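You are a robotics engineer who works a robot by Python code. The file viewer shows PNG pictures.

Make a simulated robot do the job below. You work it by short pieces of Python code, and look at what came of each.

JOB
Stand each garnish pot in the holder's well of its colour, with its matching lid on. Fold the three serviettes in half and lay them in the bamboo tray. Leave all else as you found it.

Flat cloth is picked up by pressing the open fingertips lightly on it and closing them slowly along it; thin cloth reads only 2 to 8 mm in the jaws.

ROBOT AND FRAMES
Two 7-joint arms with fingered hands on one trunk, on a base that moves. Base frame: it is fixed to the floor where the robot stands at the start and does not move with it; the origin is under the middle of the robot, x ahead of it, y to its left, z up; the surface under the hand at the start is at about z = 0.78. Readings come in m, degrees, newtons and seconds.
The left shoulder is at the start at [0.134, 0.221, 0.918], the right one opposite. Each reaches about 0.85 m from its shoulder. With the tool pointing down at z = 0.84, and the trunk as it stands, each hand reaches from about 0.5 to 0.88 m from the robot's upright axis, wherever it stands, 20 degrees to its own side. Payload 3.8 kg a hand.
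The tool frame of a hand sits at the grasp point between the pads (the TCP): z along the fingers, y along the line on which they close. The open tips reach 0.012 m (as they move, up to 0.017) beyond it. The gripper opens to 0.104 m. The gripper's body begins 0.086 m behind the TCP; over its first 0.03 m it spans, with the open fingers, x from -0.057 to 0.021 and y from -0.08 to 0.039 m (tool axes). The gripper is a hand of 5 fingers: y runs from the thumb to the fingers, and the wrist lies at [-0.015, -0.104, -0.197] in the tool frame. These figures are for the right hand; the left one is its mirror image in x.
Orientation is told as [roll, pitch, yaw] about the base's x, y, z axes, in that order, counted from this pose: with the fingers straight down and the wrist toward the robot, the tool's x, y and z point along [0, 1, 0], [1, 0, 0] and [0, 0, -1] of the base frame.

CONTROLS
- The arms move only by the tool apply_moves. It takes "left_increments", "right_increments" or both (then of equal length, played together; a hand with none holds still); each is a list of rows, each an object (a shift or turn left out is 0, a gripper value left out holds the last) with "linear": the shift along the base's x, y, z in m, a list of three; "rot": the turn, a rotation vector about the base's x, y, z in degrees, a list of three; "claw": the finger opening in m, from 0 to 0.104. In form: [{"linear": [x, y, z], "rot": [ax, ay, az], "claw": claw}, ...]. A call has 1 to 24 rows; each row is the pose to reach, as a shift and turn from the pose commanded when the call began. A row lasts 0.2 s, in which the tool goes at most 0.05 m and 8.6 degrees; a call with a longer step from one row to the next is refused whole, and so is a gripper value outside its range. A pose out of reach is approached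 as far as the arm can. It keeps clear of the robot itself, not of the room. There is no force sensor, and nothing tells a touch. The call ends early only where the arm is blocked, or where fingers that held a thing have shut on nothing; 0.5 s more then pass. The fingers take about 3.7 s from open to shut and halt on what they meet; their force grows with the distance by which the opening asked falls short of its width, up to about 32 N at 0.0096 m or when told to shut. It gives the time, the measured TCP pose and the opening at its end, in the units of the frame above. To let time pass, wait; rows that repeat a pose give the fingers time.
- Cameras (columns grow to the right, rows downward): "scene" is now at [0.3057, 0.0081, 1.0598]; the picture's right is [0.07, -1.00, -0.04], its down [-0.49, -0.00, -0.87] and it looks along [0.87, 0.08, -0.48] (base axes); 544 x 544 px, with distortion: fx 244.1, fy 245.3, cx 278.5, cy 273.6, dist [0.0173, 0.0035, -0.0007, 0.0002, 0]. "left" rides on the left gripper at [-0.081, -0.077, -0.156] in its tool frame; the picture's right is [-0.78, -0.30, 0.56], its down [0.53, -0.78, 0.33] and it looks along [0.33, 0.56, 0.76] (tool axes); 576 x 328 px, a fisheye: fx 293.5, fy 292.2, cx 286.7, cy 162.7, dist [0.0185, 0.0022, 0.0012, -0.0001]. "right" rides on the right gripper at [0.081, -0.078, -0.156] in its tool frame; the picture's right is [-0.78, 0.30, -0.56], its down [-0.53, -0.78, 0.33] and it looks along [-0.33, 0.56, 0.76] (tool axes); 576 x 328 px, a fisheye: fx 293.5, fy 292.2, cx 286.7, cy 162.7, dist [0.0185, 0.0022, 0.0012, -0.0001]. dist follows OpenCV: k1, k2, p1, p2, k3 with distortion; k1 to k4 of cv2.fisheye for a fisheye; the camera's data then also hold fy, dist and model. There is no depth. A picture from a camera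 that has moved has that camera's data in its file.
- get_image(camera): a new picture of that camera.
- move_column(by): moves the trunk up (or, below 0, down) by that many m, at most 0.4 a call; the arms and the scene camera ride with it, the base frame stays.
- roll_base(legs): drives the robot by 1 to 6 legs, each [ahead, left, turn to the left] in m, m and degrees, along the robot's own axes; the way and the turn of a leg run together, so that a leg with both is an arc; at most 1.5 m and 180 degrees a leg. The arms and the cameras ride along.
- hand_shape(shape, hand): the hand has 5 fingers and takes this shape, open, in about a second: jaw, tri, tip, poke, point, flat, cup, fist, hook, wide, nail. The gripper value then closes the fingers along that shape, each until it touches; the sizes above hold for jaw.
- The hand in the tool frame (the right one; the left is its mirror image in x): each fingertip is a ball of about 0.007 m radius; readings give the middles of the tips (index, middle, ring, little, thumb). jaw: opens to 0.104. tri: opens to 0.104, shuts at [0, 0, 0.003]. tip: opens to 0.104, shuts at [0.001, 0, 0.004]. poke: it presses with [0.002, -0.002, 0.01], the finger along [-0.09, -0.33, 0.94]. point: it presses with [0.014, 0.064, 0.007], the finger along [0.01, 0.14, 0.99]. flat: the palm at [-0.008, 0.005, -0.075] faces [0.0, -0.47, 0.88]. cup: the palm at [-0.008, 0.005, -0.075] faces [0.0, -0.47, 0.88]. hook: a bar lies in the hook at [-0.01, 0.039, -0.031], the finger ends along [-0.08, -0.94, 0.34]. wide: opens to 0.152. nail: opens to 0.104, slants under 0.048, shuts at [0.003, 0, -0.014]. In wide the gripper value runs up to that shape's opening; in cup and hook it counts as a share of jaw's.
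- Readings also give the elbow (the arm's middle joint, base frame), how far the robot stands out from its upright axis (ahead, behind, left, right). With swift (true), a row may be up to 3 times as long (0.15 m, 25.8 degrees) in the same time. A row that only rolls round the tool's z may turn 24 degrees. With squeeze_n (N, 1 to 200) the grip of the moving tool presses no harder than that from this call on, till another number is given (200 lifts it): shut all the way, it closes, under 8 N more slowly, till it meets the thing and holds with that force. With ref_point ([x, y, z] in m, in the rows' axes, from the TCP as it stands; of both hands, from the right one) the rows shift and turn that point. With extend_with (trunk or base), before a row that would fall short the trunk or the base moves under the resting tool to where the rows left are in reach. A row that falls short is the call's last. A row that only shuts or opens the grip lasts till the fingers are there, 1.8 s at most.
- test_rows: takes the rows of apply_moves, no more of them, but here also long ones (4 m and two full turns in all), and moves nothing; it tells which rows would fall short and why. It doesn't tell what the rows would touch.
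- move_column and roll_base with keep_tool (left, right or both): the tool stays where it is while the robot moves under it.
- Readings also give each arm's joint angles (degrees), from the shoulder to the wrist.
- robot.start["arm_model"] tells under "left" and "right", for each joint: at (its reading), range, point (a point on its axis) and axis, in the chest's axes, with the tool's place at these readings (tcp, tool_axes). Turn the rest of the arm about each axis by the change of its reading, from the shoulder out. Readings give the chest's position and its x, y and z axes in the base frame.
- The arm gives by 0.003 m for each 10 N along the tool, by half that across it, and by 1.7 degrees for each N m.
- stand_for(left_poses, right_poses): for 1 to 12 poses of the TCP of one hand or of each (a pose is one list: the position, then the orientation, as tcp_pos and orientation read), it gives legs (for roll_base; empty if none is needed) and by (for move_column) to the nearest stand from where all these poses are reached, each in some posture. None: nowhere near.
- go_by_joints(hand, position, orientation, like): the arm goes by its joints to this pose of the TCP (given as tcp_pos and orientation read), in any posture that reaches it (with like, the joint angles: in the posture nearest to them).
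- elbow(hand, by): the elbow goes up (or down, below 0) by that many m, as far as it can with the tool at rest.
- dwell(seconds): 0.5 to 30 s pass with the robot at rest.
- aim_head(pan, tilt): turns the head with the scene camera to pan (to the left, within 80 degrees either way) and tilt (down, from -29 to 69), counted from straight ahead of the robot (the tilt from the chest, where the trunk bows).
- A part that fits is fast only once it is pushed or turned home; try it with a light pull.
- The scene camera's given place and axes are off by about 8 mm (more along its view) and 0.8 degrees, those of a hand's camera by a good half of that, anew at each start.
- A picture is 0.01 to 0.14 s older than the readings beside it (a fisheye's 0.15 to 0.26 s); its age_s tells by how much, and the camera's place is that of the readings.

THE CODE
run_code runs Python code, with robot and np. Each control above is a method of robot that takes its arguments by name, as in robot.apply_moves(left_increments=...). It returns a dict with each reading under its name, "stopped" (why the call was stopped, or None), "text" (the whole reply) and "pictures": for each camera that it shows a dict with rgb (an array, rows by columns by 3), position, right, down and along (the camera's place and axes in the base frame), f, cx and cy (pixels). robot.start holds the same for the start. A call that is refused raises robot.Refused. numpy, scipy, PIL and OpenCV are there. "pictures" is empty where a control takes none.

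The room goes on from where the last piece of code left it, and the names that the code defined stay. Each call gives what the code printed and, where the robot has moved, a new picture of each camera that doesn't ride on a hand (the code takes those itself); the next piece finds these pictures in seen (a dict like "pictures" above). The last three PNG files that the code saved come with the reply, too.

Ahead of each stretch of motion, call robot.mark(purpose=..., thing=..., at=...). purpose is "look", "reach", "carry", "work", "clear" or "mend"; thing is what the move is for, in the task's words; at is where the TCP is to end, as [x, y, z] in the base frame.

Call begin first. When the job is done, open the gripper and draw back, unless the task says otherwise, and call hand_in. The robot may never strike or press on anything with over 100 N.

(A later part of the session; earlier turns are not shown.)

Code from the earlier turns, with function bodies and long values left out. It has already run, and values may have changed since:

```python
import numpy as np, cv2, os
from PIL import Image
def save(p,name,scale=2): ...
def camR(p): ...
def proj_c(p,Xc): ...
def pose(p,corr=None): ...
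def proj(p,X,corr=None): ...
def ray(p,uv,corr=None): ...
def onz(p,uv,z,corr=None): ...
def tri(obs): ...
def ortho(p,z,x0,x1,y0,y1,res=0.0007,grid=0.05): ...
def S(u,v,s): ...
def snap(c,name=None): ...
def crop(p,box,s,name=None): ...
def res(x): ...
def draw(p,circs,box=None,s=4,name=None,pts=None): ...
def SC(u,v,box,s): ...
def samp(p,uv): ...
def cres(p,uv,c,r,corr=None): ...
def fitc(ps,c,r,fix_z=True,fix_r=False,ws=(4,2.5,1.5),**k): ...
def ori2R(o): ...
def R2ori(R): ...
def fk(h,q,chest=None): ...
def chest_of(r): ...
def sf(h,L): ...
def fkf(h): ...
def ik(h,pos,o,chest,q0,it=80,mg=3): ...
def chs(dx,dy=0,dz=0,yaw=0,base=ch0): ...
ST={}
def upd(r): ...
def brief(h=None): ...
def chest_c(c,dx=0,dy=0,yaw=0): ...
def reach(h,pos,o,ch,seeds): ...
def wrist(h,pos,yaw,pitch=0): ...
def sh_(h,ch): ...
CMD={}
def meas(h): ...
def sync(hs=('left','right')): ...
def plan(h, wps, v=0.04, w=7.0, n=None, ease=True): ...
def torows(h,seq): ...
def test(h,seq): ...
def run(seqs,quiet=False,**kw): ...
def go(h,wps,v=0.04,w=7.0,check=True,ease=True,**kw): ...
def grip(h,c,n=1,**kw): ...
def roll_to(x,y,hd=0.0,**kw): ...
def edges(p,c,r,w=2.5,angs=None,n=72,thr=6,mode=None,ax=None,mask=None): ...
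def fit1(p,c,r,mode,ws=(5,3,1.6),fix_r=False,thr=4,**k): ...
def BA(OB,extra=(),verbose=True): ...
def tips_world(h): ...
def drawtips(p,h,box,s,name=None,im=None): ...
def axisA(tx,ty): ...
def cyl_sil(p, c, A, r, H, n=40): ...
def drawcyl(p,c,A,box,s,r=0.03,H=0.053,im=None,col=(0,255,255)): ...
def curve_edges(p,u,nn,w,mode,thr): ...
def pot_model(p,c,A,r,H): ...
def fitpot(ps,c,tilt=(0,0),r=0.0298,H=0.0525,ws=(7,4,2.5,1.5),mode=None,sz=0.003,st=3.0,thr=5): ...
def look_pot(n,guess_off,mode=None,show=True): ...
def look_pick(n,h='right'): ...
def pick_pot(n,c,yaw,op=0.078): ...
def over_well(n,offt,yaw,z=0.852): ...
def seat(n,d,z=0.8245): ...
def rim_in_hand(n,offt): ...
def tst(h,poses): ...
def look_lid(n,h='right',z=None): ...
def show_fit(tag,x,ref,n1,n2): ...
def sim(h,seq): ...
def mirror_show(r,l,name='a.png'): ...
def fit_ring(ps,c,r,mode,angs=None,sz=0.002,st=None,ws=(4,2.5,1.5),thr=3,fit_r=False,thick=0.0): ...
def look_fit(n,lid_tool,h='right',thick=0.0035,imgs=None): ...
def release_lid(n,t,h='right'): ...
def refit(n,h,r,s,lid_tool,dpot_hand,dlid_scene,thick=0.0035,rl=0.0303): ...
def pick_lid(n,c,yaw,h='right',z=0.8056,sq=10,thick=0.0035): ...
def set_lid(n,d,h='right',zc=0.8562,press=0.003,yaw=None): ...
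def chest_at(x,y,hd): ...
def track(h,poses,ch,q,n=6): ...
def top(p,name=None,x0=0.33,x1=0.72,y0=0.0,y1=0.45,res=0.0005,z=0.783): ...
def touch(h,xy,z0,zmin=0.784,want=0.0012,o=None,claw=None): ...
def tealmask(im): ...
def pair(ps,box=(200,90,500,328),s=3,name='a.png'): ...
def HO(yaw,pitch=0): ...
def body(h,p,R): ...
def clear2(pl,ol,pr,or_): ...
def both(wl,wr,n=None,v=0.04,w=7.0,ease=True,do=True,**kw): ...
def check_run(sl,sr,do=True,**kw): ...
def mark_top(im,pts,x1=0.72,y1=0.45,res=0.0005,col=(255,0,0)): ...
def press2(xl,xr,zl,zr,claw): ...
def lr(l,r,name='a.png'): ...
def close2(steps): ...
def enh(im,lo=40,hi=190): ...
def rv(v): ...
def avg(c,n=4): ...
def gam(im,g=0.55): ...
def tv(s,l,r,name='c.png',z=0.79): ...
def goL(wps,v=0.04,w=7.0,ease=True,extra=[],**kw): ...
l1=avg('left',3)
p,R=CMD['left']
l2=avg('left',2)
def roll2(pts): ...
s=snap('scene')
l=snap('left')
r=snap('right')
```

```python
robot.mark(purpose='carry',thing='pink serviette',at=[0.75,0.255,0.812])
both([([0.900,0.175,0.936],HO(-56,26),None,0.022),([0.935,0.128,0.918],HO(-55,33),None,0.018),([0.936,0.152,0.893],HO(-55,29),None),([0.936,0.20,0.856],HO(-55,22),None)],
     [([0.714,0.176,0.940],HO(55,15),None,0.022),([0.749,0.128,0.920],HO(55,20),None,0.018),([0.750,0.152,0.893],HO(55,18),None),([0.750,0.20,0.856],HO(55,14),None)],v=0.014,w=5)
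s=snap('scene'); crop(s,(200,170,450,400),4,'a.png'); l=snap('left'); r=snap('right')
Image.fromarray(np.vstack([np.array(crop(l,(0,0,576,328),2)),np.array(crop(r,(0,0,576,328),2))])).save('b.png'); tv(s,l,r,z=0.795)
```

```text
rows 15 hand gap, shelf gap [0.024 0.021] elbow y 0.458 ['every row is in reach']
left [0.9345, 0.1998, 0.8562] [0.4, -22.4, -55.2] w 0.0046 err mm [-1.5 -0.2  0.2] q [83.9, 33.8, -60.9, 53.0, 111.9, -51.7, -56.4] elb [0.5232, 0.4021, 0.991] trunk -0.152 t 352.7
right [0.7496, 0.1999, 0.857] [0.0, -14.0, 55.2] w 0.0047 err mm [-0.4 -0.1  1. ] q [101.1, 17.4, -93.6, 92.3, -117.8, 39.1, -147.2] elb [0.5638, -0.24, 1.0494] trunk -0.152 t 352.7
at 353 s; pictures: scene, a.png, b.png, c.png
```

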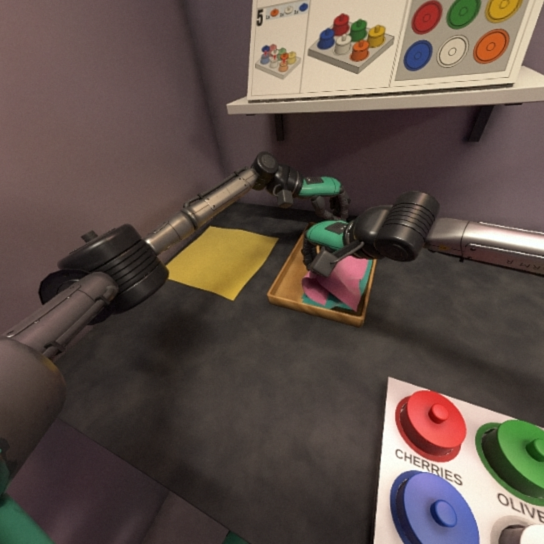

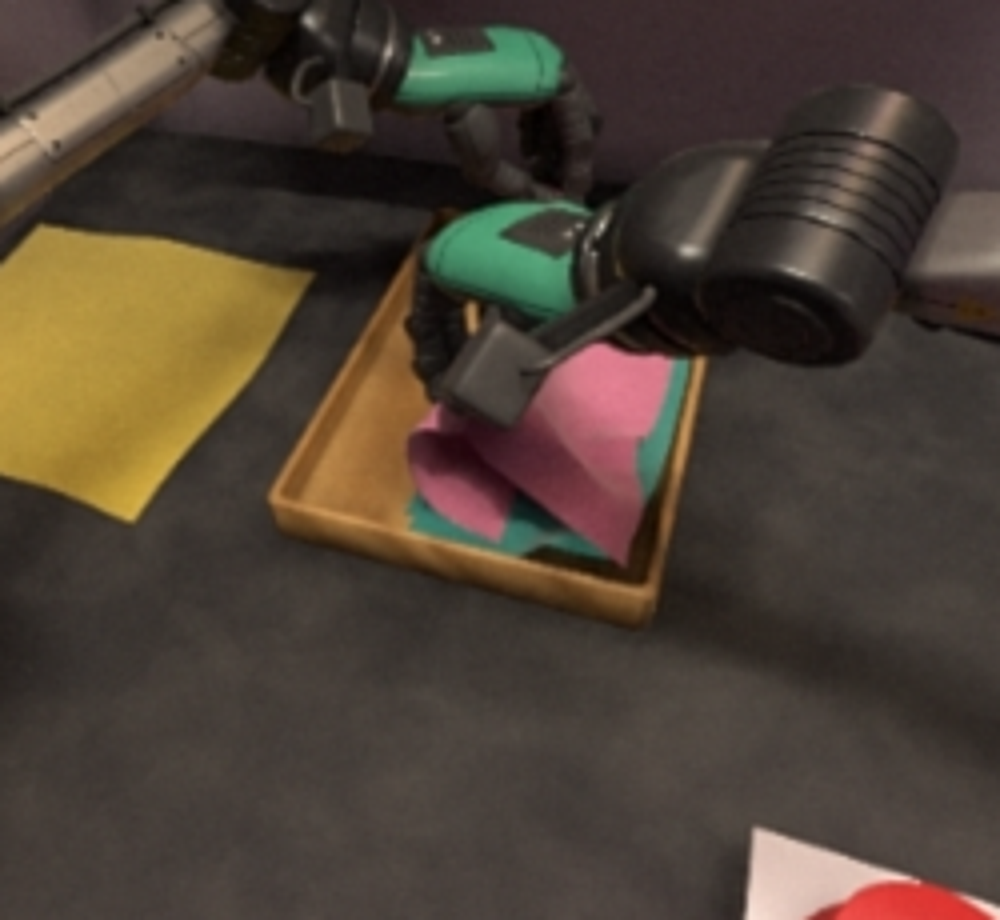

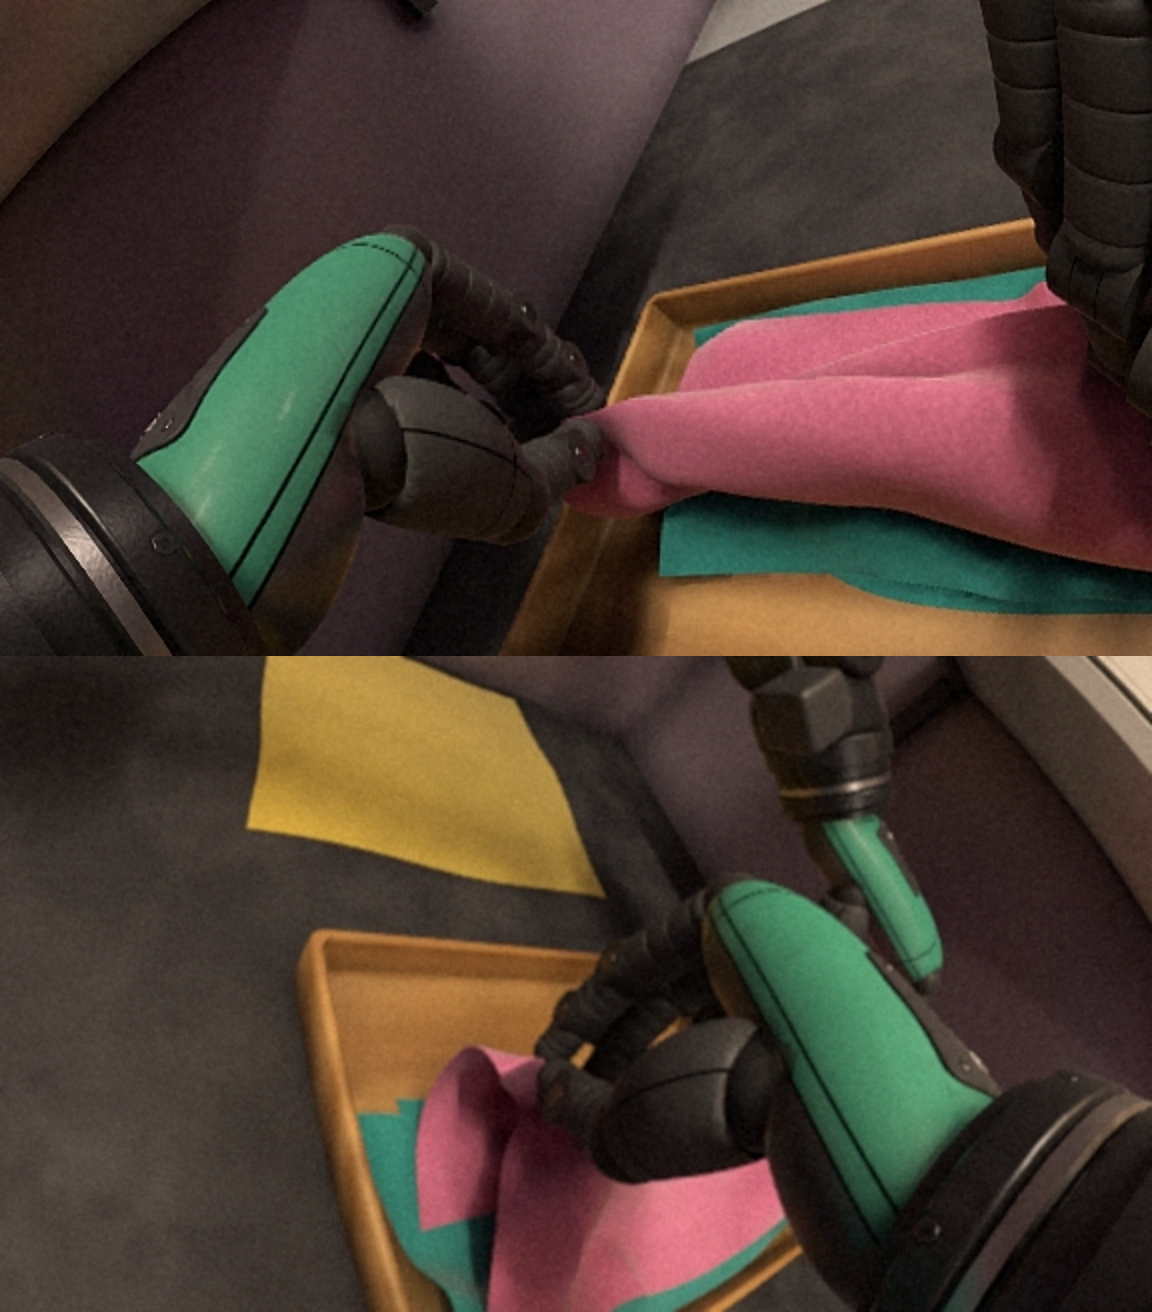

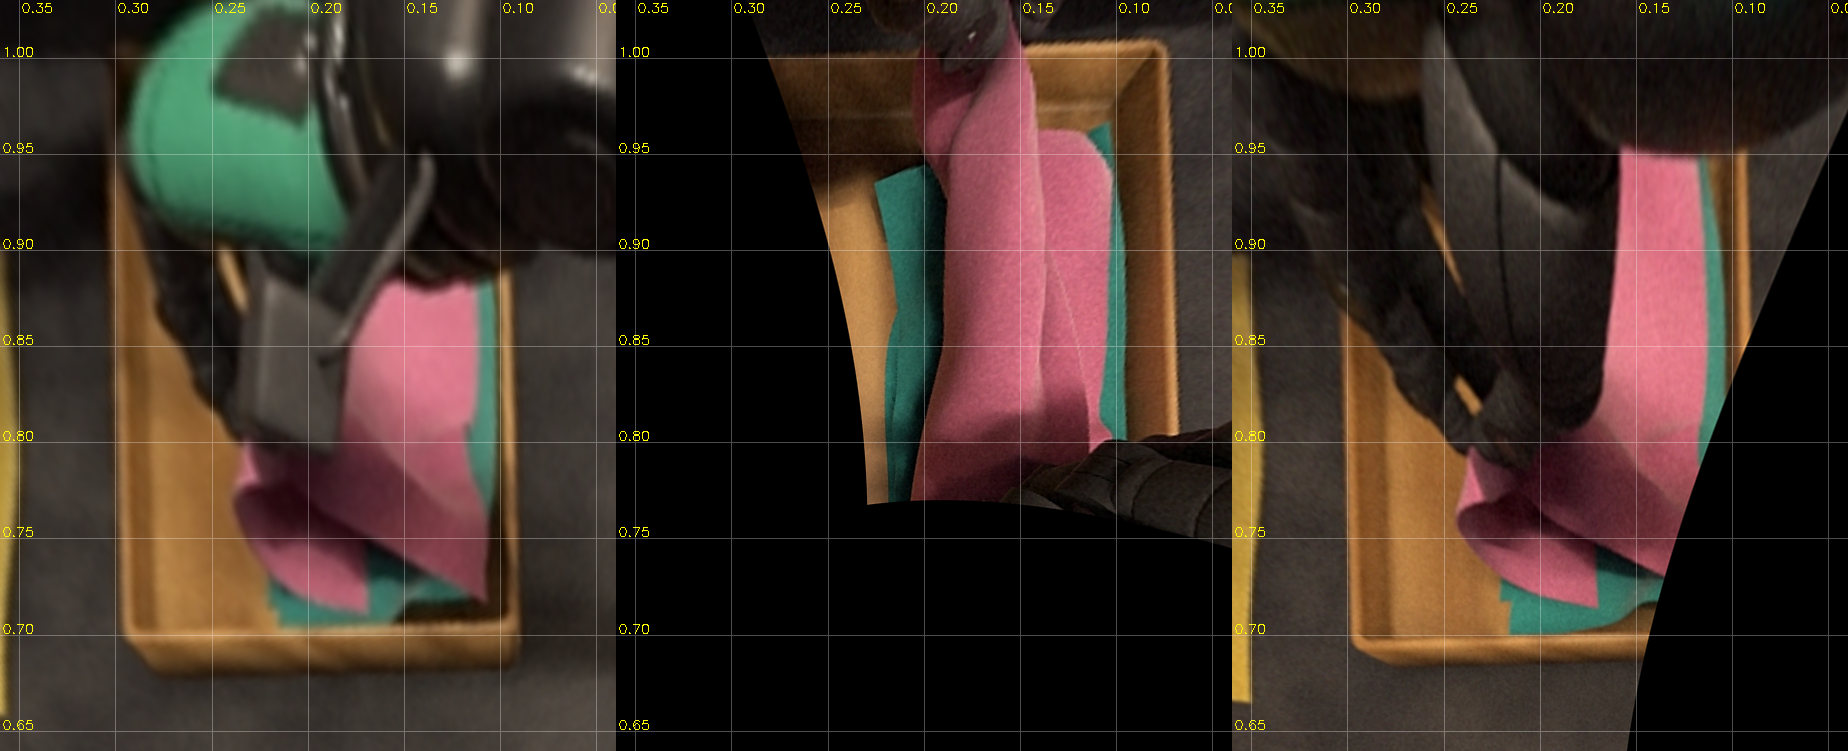

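```python
robot.mark(purpose='mend',thing='pink serviette',at=[0.75,0.16,0.862])
both([([0.935,0.158,0.897],HO(-55,30),None,0.018),([0.934,0.125,0.921],HO(-55,35),None),([0.934,0.094,0.917],HO(-55,35),None,0.01),([0.935,0.108,0.894],HO(-55,31),None,0.01),([0.936,0.16,0.862],HO(-55,24),None)],
     [([0.750,0.158,0.897],HO(55,18),None,0.018),([0.749,0.125,0.921],HO(55,21),None),([0.749,0.094,0.917],HO(55,21),None,0.01),([0.750,0.108,0.894],HO(55,18),None,0.01),([0.750,0.16,0.862],HO(55,15),None)],v=0.014,w=5)
s=snap('scene'); crop(s,(200,170,450,400),4,'a.png'); l=snap('left'); r=snap('right')
Image.fromarray(np.vstack([np.array(crop(l,(0,0,576,328),2)),np.array(crop(r,(0,0,576,328),2))])).save('b.png'); tv(s,l,r,z=0.795)
```

```text
rows 18 hand gap, shelf gap [0.025 0.035] elbow y 0.417 ['every row is in reach']
left [0.9341, 0.1598, 0.8625] [-0.1, -24.3, -55.0] w 0.0046 err mm [-1.9 -0.2  0.5] q [84.0, 32.1, -62.6, 56.1, 111.4, -47.5, -52.8] elb [0.526, 0.3939, 0.9901] trunk -0.152 t 356.8
right [0.7499, 0.159, 0.8625] [-0.2, -14.9, 54.9] w 0.0046 err mm [-0.1 -1.   0.5] q [101.4, 25.3, -93.6, 98.6, -117.5, 38.0, -148.4] elb [0.5541, -0.2791, 1.0521] trunk -0.152 t 356.8
at 357 s; pictures: scene, a.png, b.png, c.png
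```

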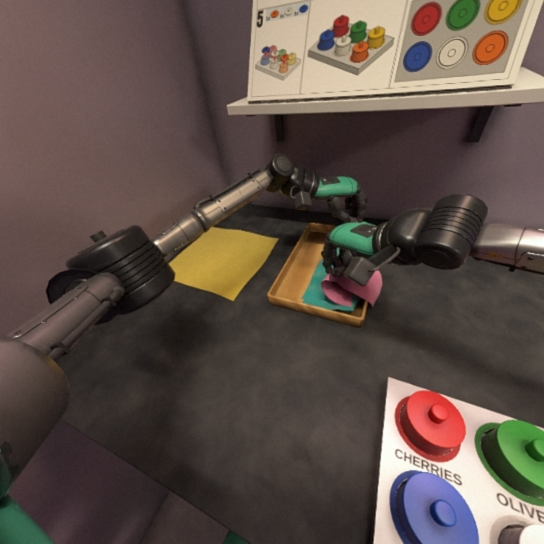

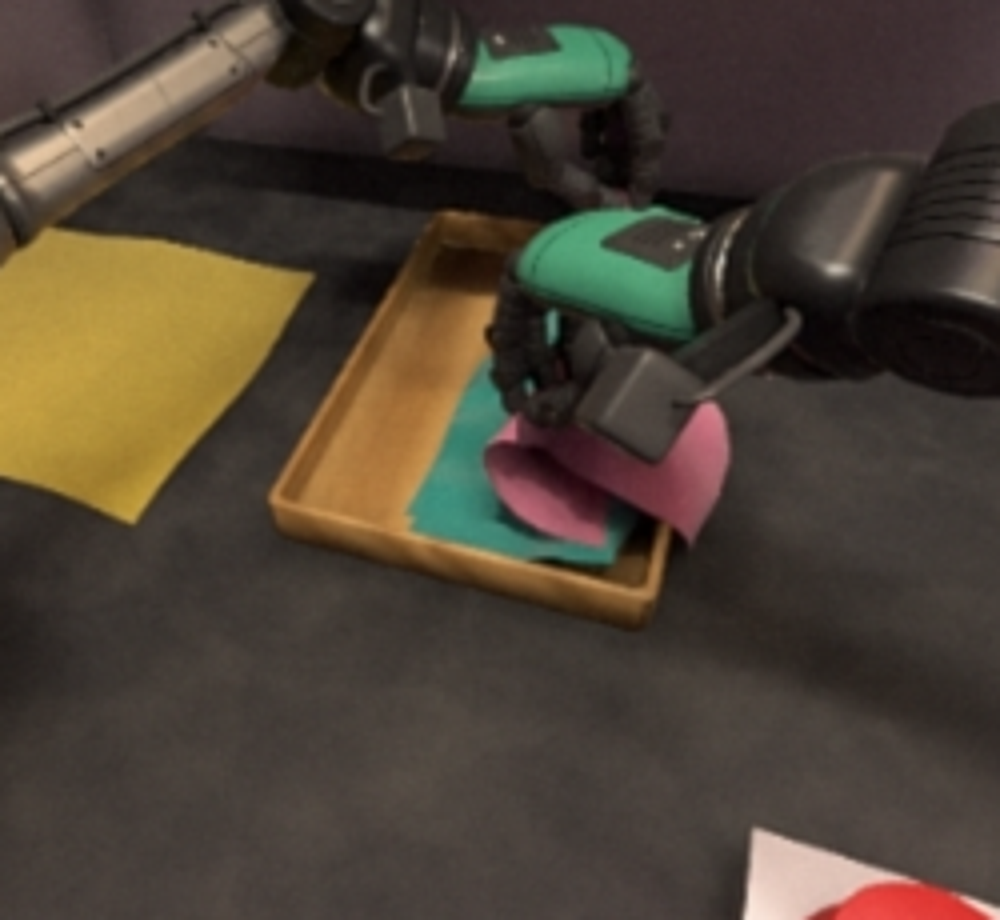

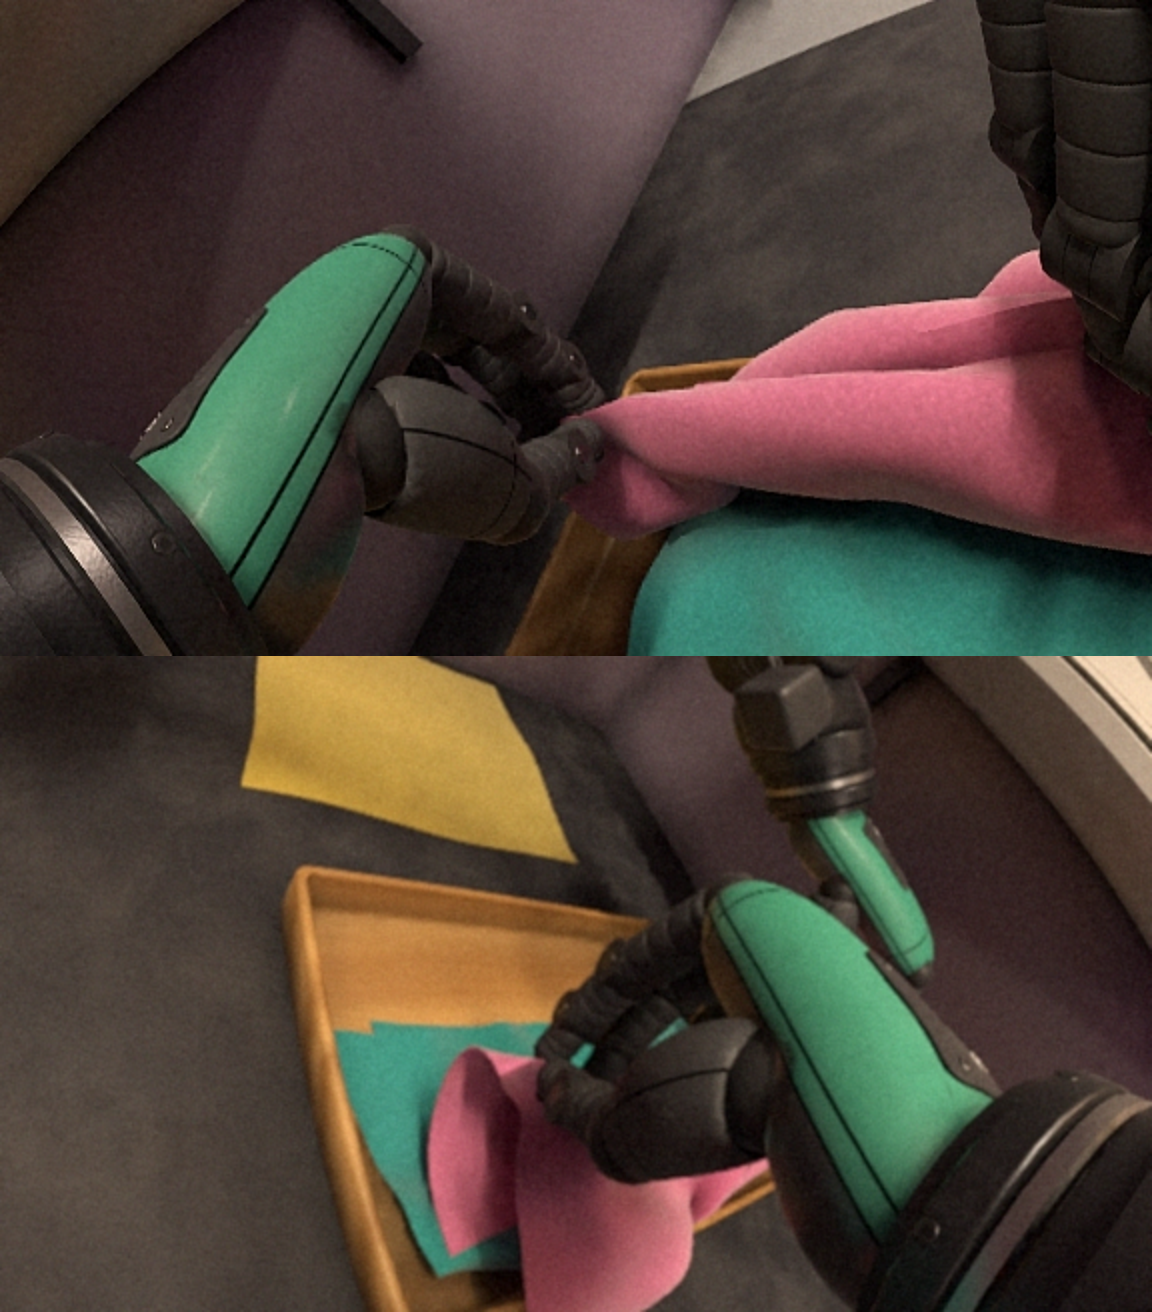

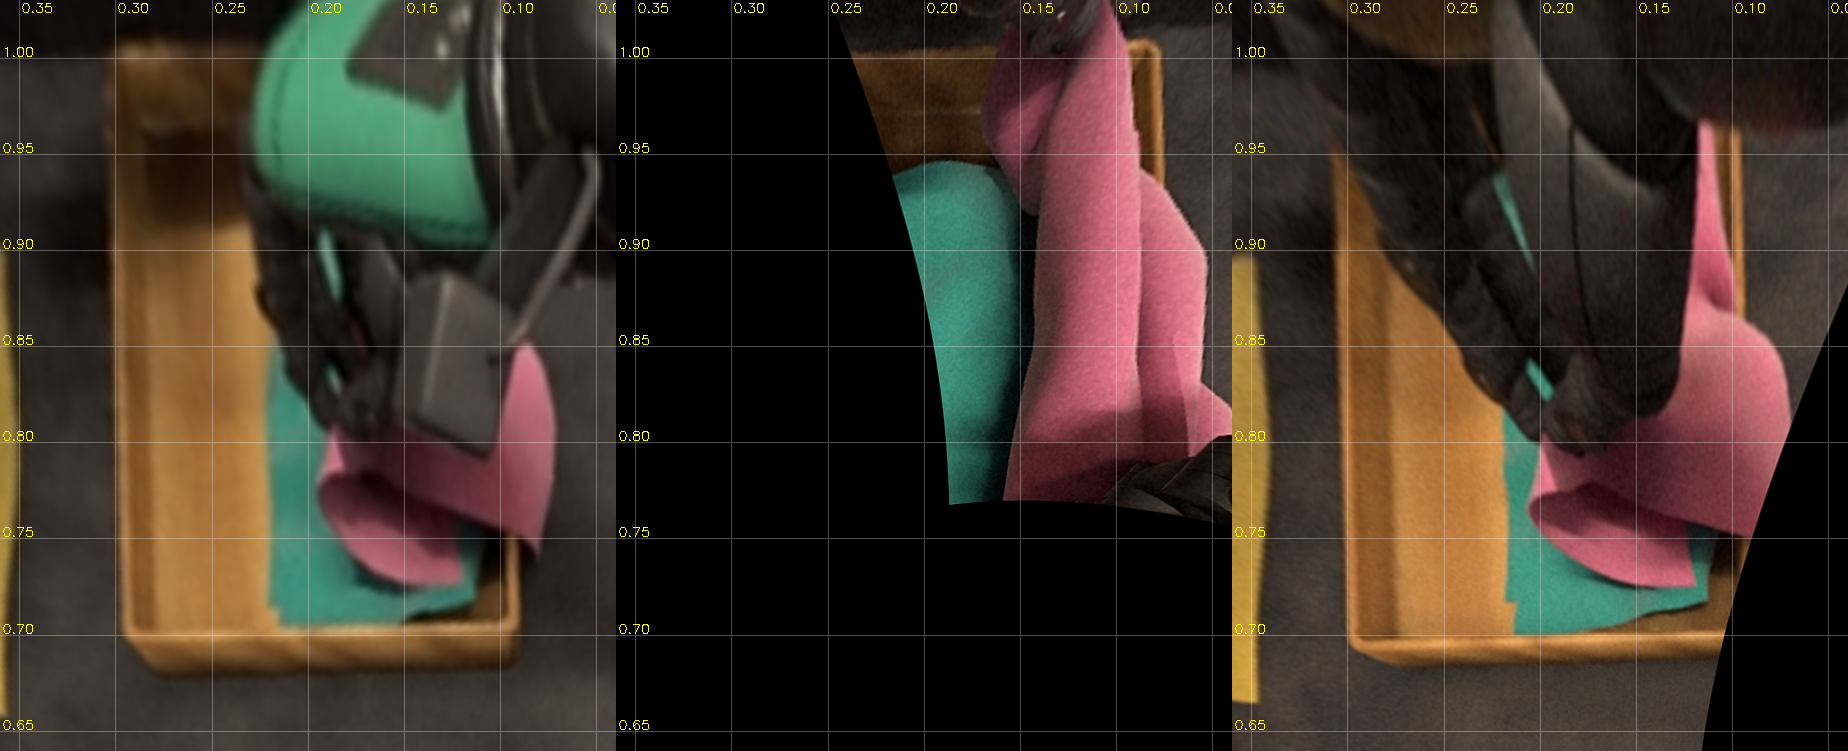

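```python
robot.mark(purpose='carry',thing='pink serviette',at=[0.75,0.256,0.812])
both([([0.936,0.21,0.84],HO(-55,19),None),([0.937,0.256,0.812],HO(-55,13),None)],
     [([0.750,0.21,0.84],HO(55,12),None),([0.750,0.256,0.813],HO(55,10),None)],v=0.013,w=5)
s=snap('scene'); crop(s,(200,170,450,400),4,'a.png'); l=snap('left'); r=snap('right')
Image.fromarray(np.vstack([np.array(crop(l,(0,0,576,328),2)),np.array(crop(r,(0,0,576,328),2))])).save('b.png'); tv(s,l,r,z=0.797)
```

```text
rows 10 hand gap, shelf gap [0.022 0.043] elbow y 0.403 ['every row is in reach']
left [0.9348, 0.256, 0.8123] [0.3, -13.1, -55.1] w 0.004 err mm [-2.2  0.   0.3] q [86.2, 30.0, -62.4, 38.4, 108.9, -59.9, -62.7] elb [0.533, 0.3851, 0.9981] trunk -0.152 t 359.4
right [0.7495, 0.2557, 0.8137] [0.0, -10.1, 55.2] w 0.0047 err mm [-0.5 -0.3  0.7] q [98.0, 4.0, -95.7, 78.0, -116.9, 39.6, -148.7] elb [0.5691, -0.1721, 1.0331] trunk -0.152 t 359.4
at 359 s; pictures: scene, a.png, b.png, c.png
```

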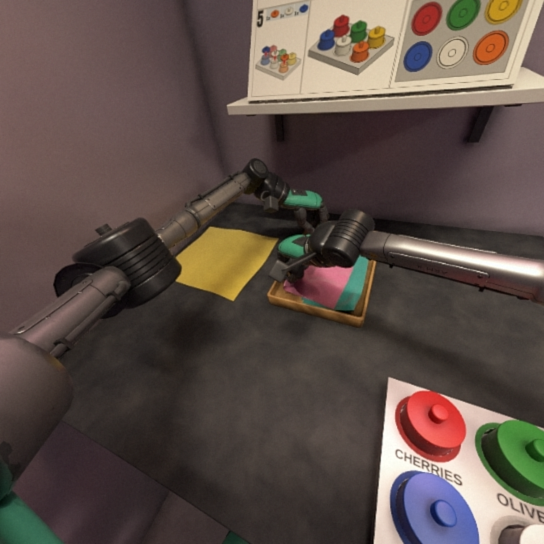

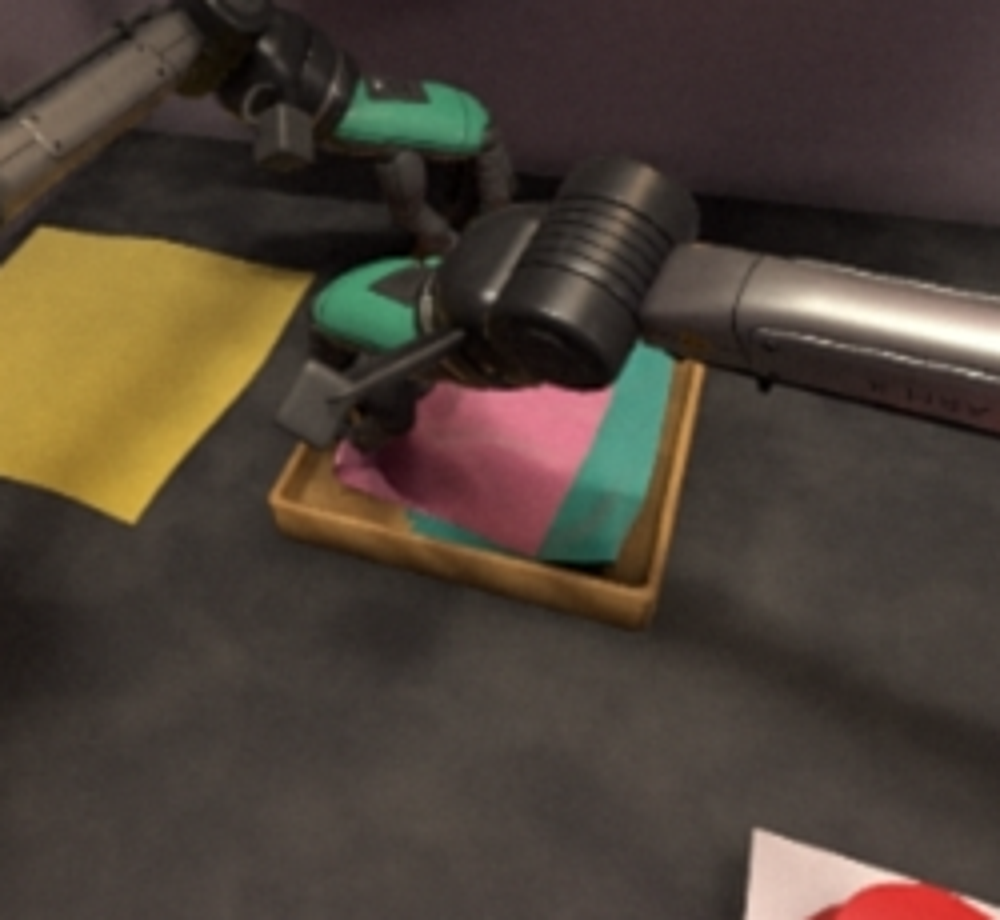

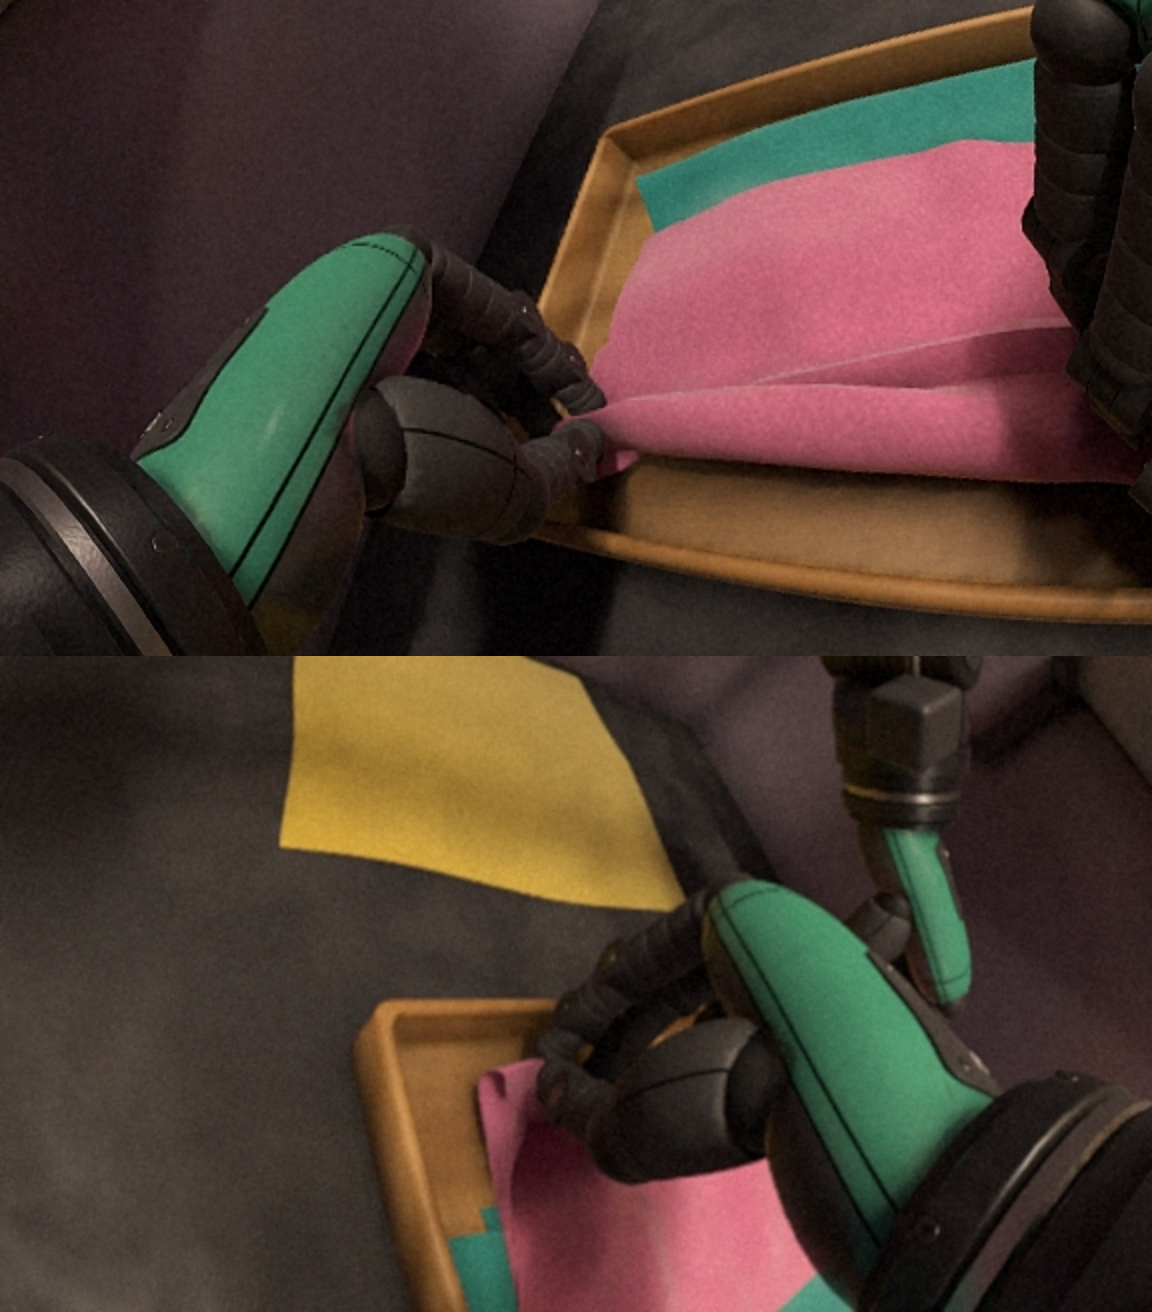

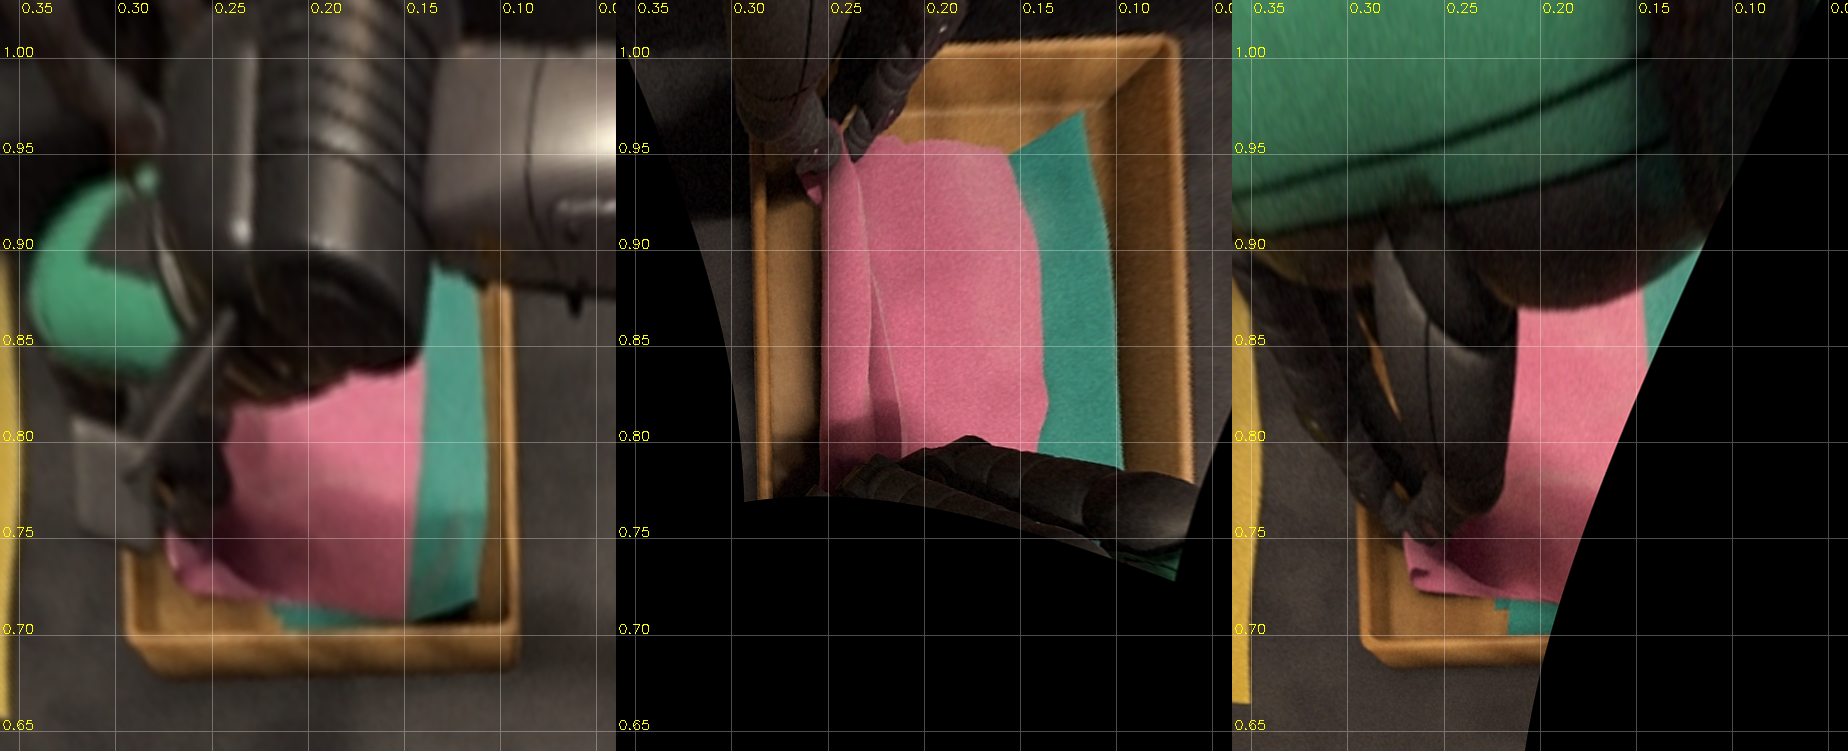

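```python
robot.mark(purpose='clear',thing='pink serviette',at=[0.70,0.17,0.89])
run({h:[(CMD[h][0],CMD[h][1],0.024)] for h in('left','right')},quiet=True)
both([([0.935,0.255,0.829],HO(-55,14),0.026,0.008),([0.905,0.262,0.878],HO(-48,22),0.04)],
     [([0.749,0.255,0.830],HO(55,10),0.026,0.008),([0.70,0.17,0.895],HO(52,10),0.035)],v=0.028,w=5)
s=avg('scene',3); crop(s,(240,200,400,340),6,'a.png'); l=avg('left',2); r=avg('right',2)
Image.fromarray(np.vstack([np.array(crop(l,(0,0,576,328),2)),np.array(crop(r,(0,0,576,328),2))])).save('b.png'); tv(s,l,r,z=0.797)
```

```text
rows 8 hand gap, shelf gap [0.02  0.038] elbow y 0.47 ['every row is in reach']
left [0.9038, 0.2618, 0.8787] [0.1, -21.9, -48.0] w 0.0386 err mm [-1.2 -0.2  0.7] q [82.6, 48.9, -62.5, 69.7, 110.5, -47.2, -45.0] elb [0.4779, 0.4639, 1.001] trunk -0.152 t 362.6
right [0.6996, 0.1699, 0.895] [-0.1, -10.1, 52.0] w 0.0334 err mm [-0.4 -0.1  0. ] q [106.3, 23.4, -91.4, 106.4, -117.5, 50.4, -137.8] elb [0.5569, -0.27, 1.0759] trunk -0.152 t 362.6
at 363 s; pictures: scene, a.png, b.png, c.png
```

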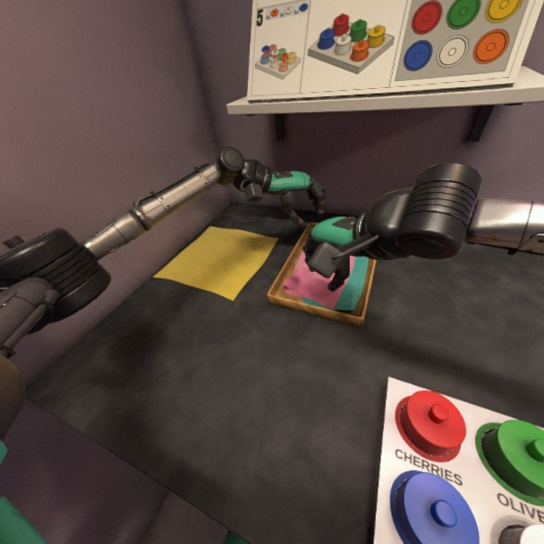

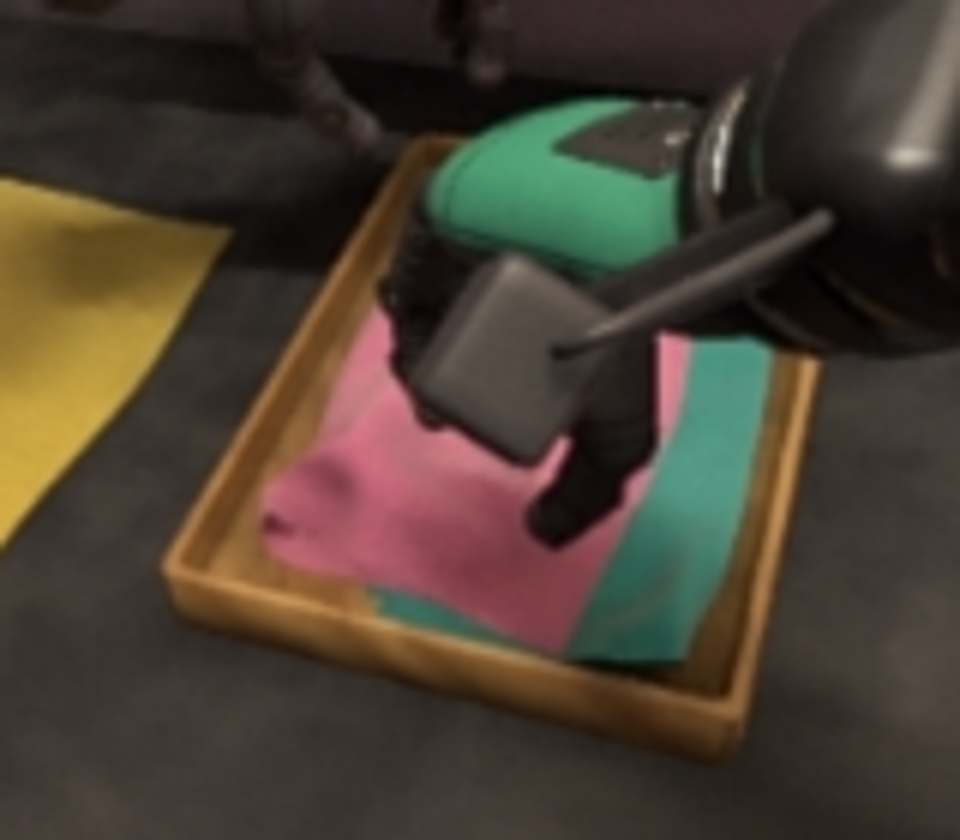

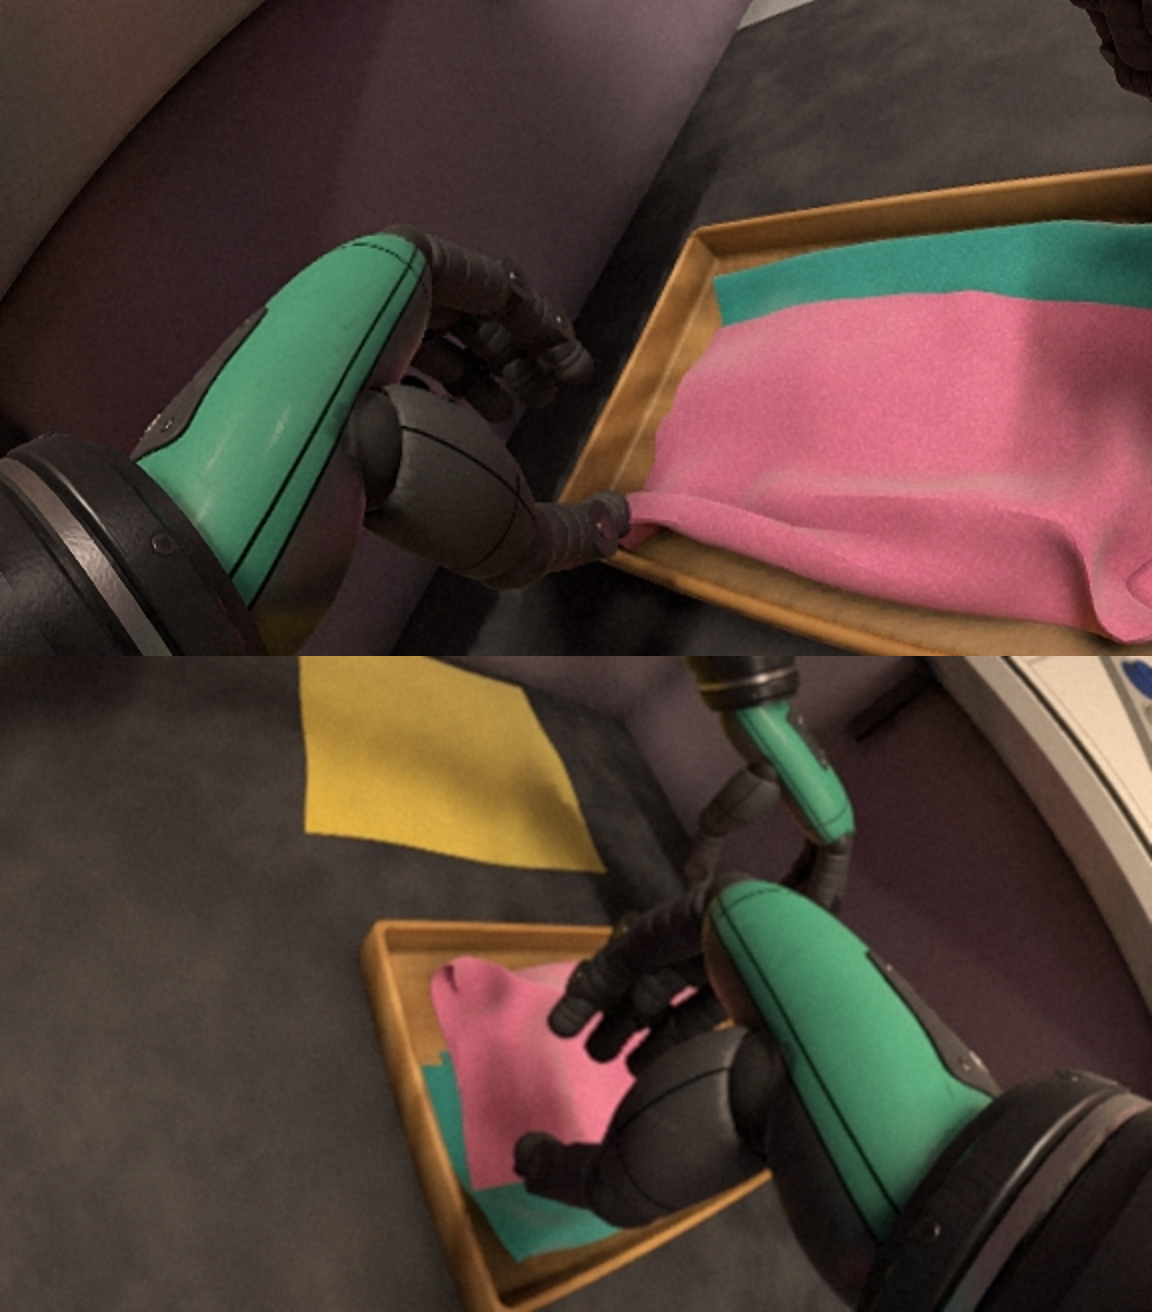

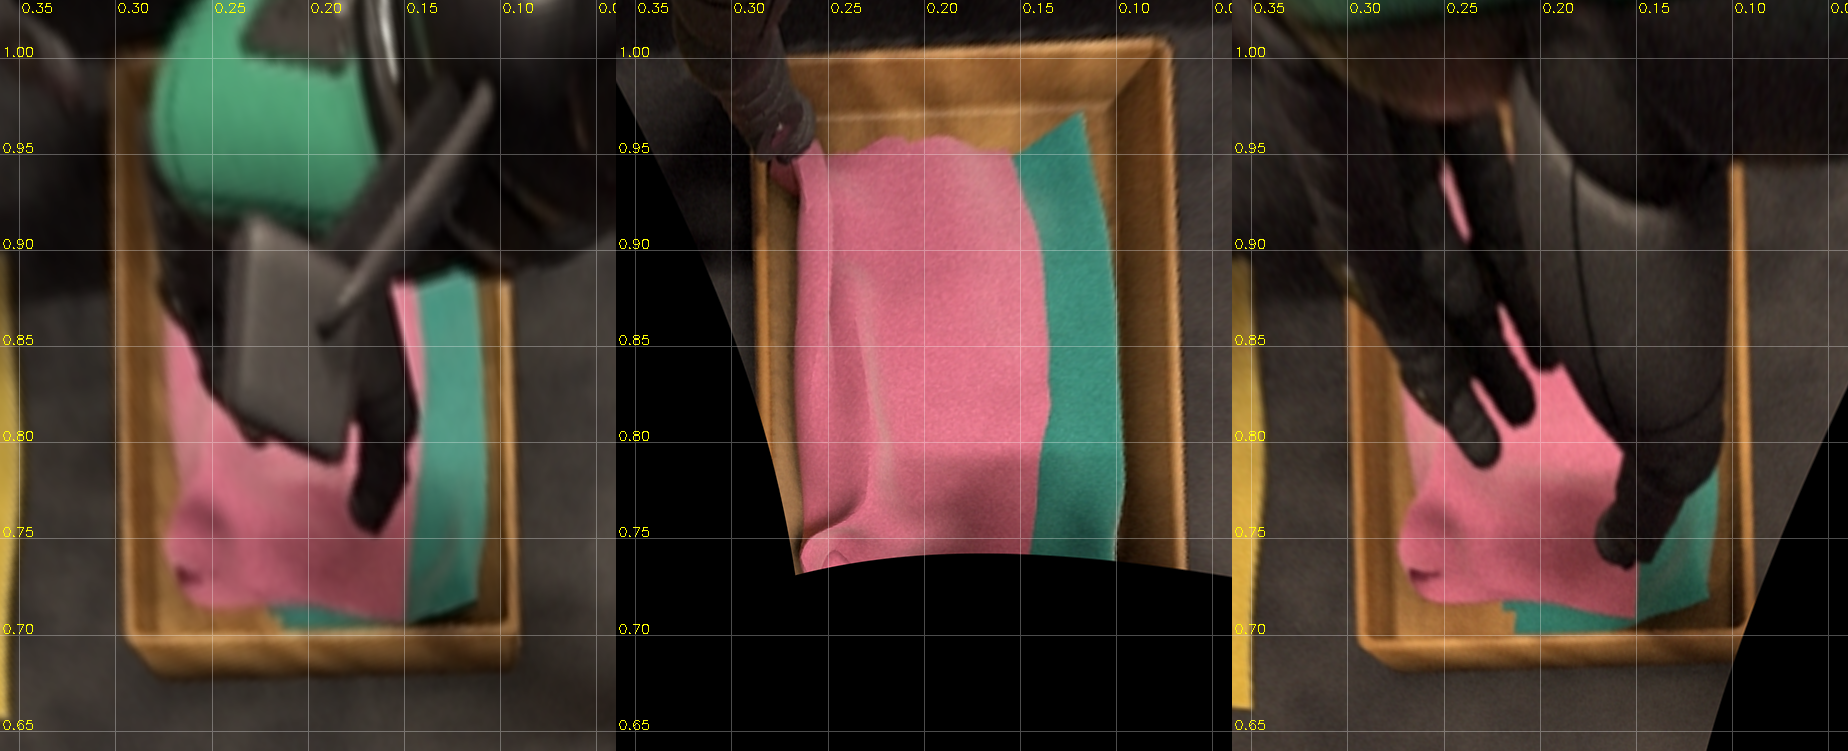

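```python
Image.fromarray(gam(crop(l,(280,200,400,310),8),0.7)).save('a.png')
chN=chest_at(0.04,-0.045,0); ql=np.array(ST['left_joint angles'])
for yw in(90,70,50,0):
    print('yaw',yw)
    track('left',[('pre',[0.72,0.20,0.86],HO(-25,15)),('mid',[0.70,0.38,0.84],HO(yw/2,0)),('press',[0.695,0.485,0.79],HO(yw)),('half',[0.56,0.47,0.79],HO(yw)),('end',[0.435,0.46,0.79],HO(yw)),('press2',[0.525,0.36,0.79],HO(0))],chN,ql)
```

```text
yaw 90
pre          err 0.000 elbow y 0.413 (max 0.414) z 1.03 d 0.482 [ 88.  59. -76.  90.  77. -39.   7.]
mid          err 0.000 elbow y 0.420 (max 0.421) z 1.03 d 0.516 [ 92.  57. -77.  79.  49. -77.  70.]
press        err 0.000 elbow y 0.402 (max 0.403) z 1.02 d 0.602 [ 91.  41. -78.  41.  44. -86.  92.]
half         err 0.000 elbow y 0.446 (max 0.447) z 1.03 d 0.472 [ 83.  73. -77.  92.  49. -96. 110.]
end          err 0.000 elbow y 0.470 (max 0.470) z 1.07 d 0.359 [ 78.  96. -79. 121.  52. -94. 119.]
press2       err 0.000 elbow y 0.469 (max 0.470) z 1.07 d 0.369 [ 76.  97. -78. 119.  65. -42.  34.]
yaw 70
pre          err 0.000 elbow y 0.413 (max 0.414) z 1.03 d 0.482 [ 88.  59. -76.  90.  77. -39.   7.]
mid          err 0.000 elbow y 0.422 (max 0.423) z 1.04 d 0.512 [ 92.  60. -78.  81.  52. -70.  60.]
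press        err 0.000 elbow y 0.413 (max 0.414) z 1.02 d 0.574 [ 90.  52. -79.  57.  46. -77.  81.]
half         err 0.000 elbow y 0.459 (max 0.459) z 1.04 d 0.446 [ 84.  80. -80. 100.  47. -83.  95.]
end          err 0.000 elbow y 0.470 (max 0.470) z 1.08 d 0.336 [ 80. 103. -83. 126.  47. -79. 103.]
press2       err 0.000 elbow y 0.470 (max 0.470) z 1.07 d 0.369 [ 79.  97. -80. 119.  65. -42.  34.]
yaw 50
pre          err 0.000 elbow y 0.413 (max 0.414) z 1.03 d 0.482 [ 88.  59. -76.  90.  77. -39.   7.]
mid          err 0.000 elbow y 0.424 (max 0.425) z 1.04 d 0.511 [ 92.  63. -78.  81.  57. -64.  49.]
press        err 0.000 elbow y 0.422 (max 0.423) z 1.02 d 0.557 [ 89.  59. -80.  64.  51. -65.  64.]
half         err 0.000 elbow y 0.466 (max 0.466) z 1.05 d 0.432 [ 83.  86. -81. 103.  49. -67.  78.]
end          err 0.000 elbow y 0.469 (max 0.469) z 1.10 d 0.328 [ 80. 110. -86. 128.  46. -62.  85.]
press2       err 0.000 elbow y 0.470 (max 0.470) z 1.07 d 0.369 [ 79.  97. -81. 119.  65. -42.  33.]
yaw 0
pre          err 0.000 elbow y 0.413 (max 0.414) z 1.03 d 0.482 [ 88.  59. -76.  90.  77. -39.   7.]
mid          err 0.000 elbow y 0.428 (max 0.429) z 1.04 d 0.525 [ 91.  65. -77.  76.  76. -54.  14.]
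press        err 0.000 elbow y 0.429 (max 0.430) z 1.02 d 0.577 [ 86.  63. -75.  55.  91. -48. -11.]
half         err 0.000 elbow y 0.469 (max 0.469) z 1.06 d 0.463 [ 79.  93. -78.  95.  88. -40.   4.]
end          err 0.000 elbow y 0.470 (max 0.470) z 1.12 d 0.374 [ 77. 117. -85. 117.  91. -30.   2.]
press2       err 0.000 elbow y 0.469 (max 0.470) z 1.07 d 0.369 [ 77.  97. -78. 119.  65. -42.  34.]
at 363 s; pictures: a.png
```

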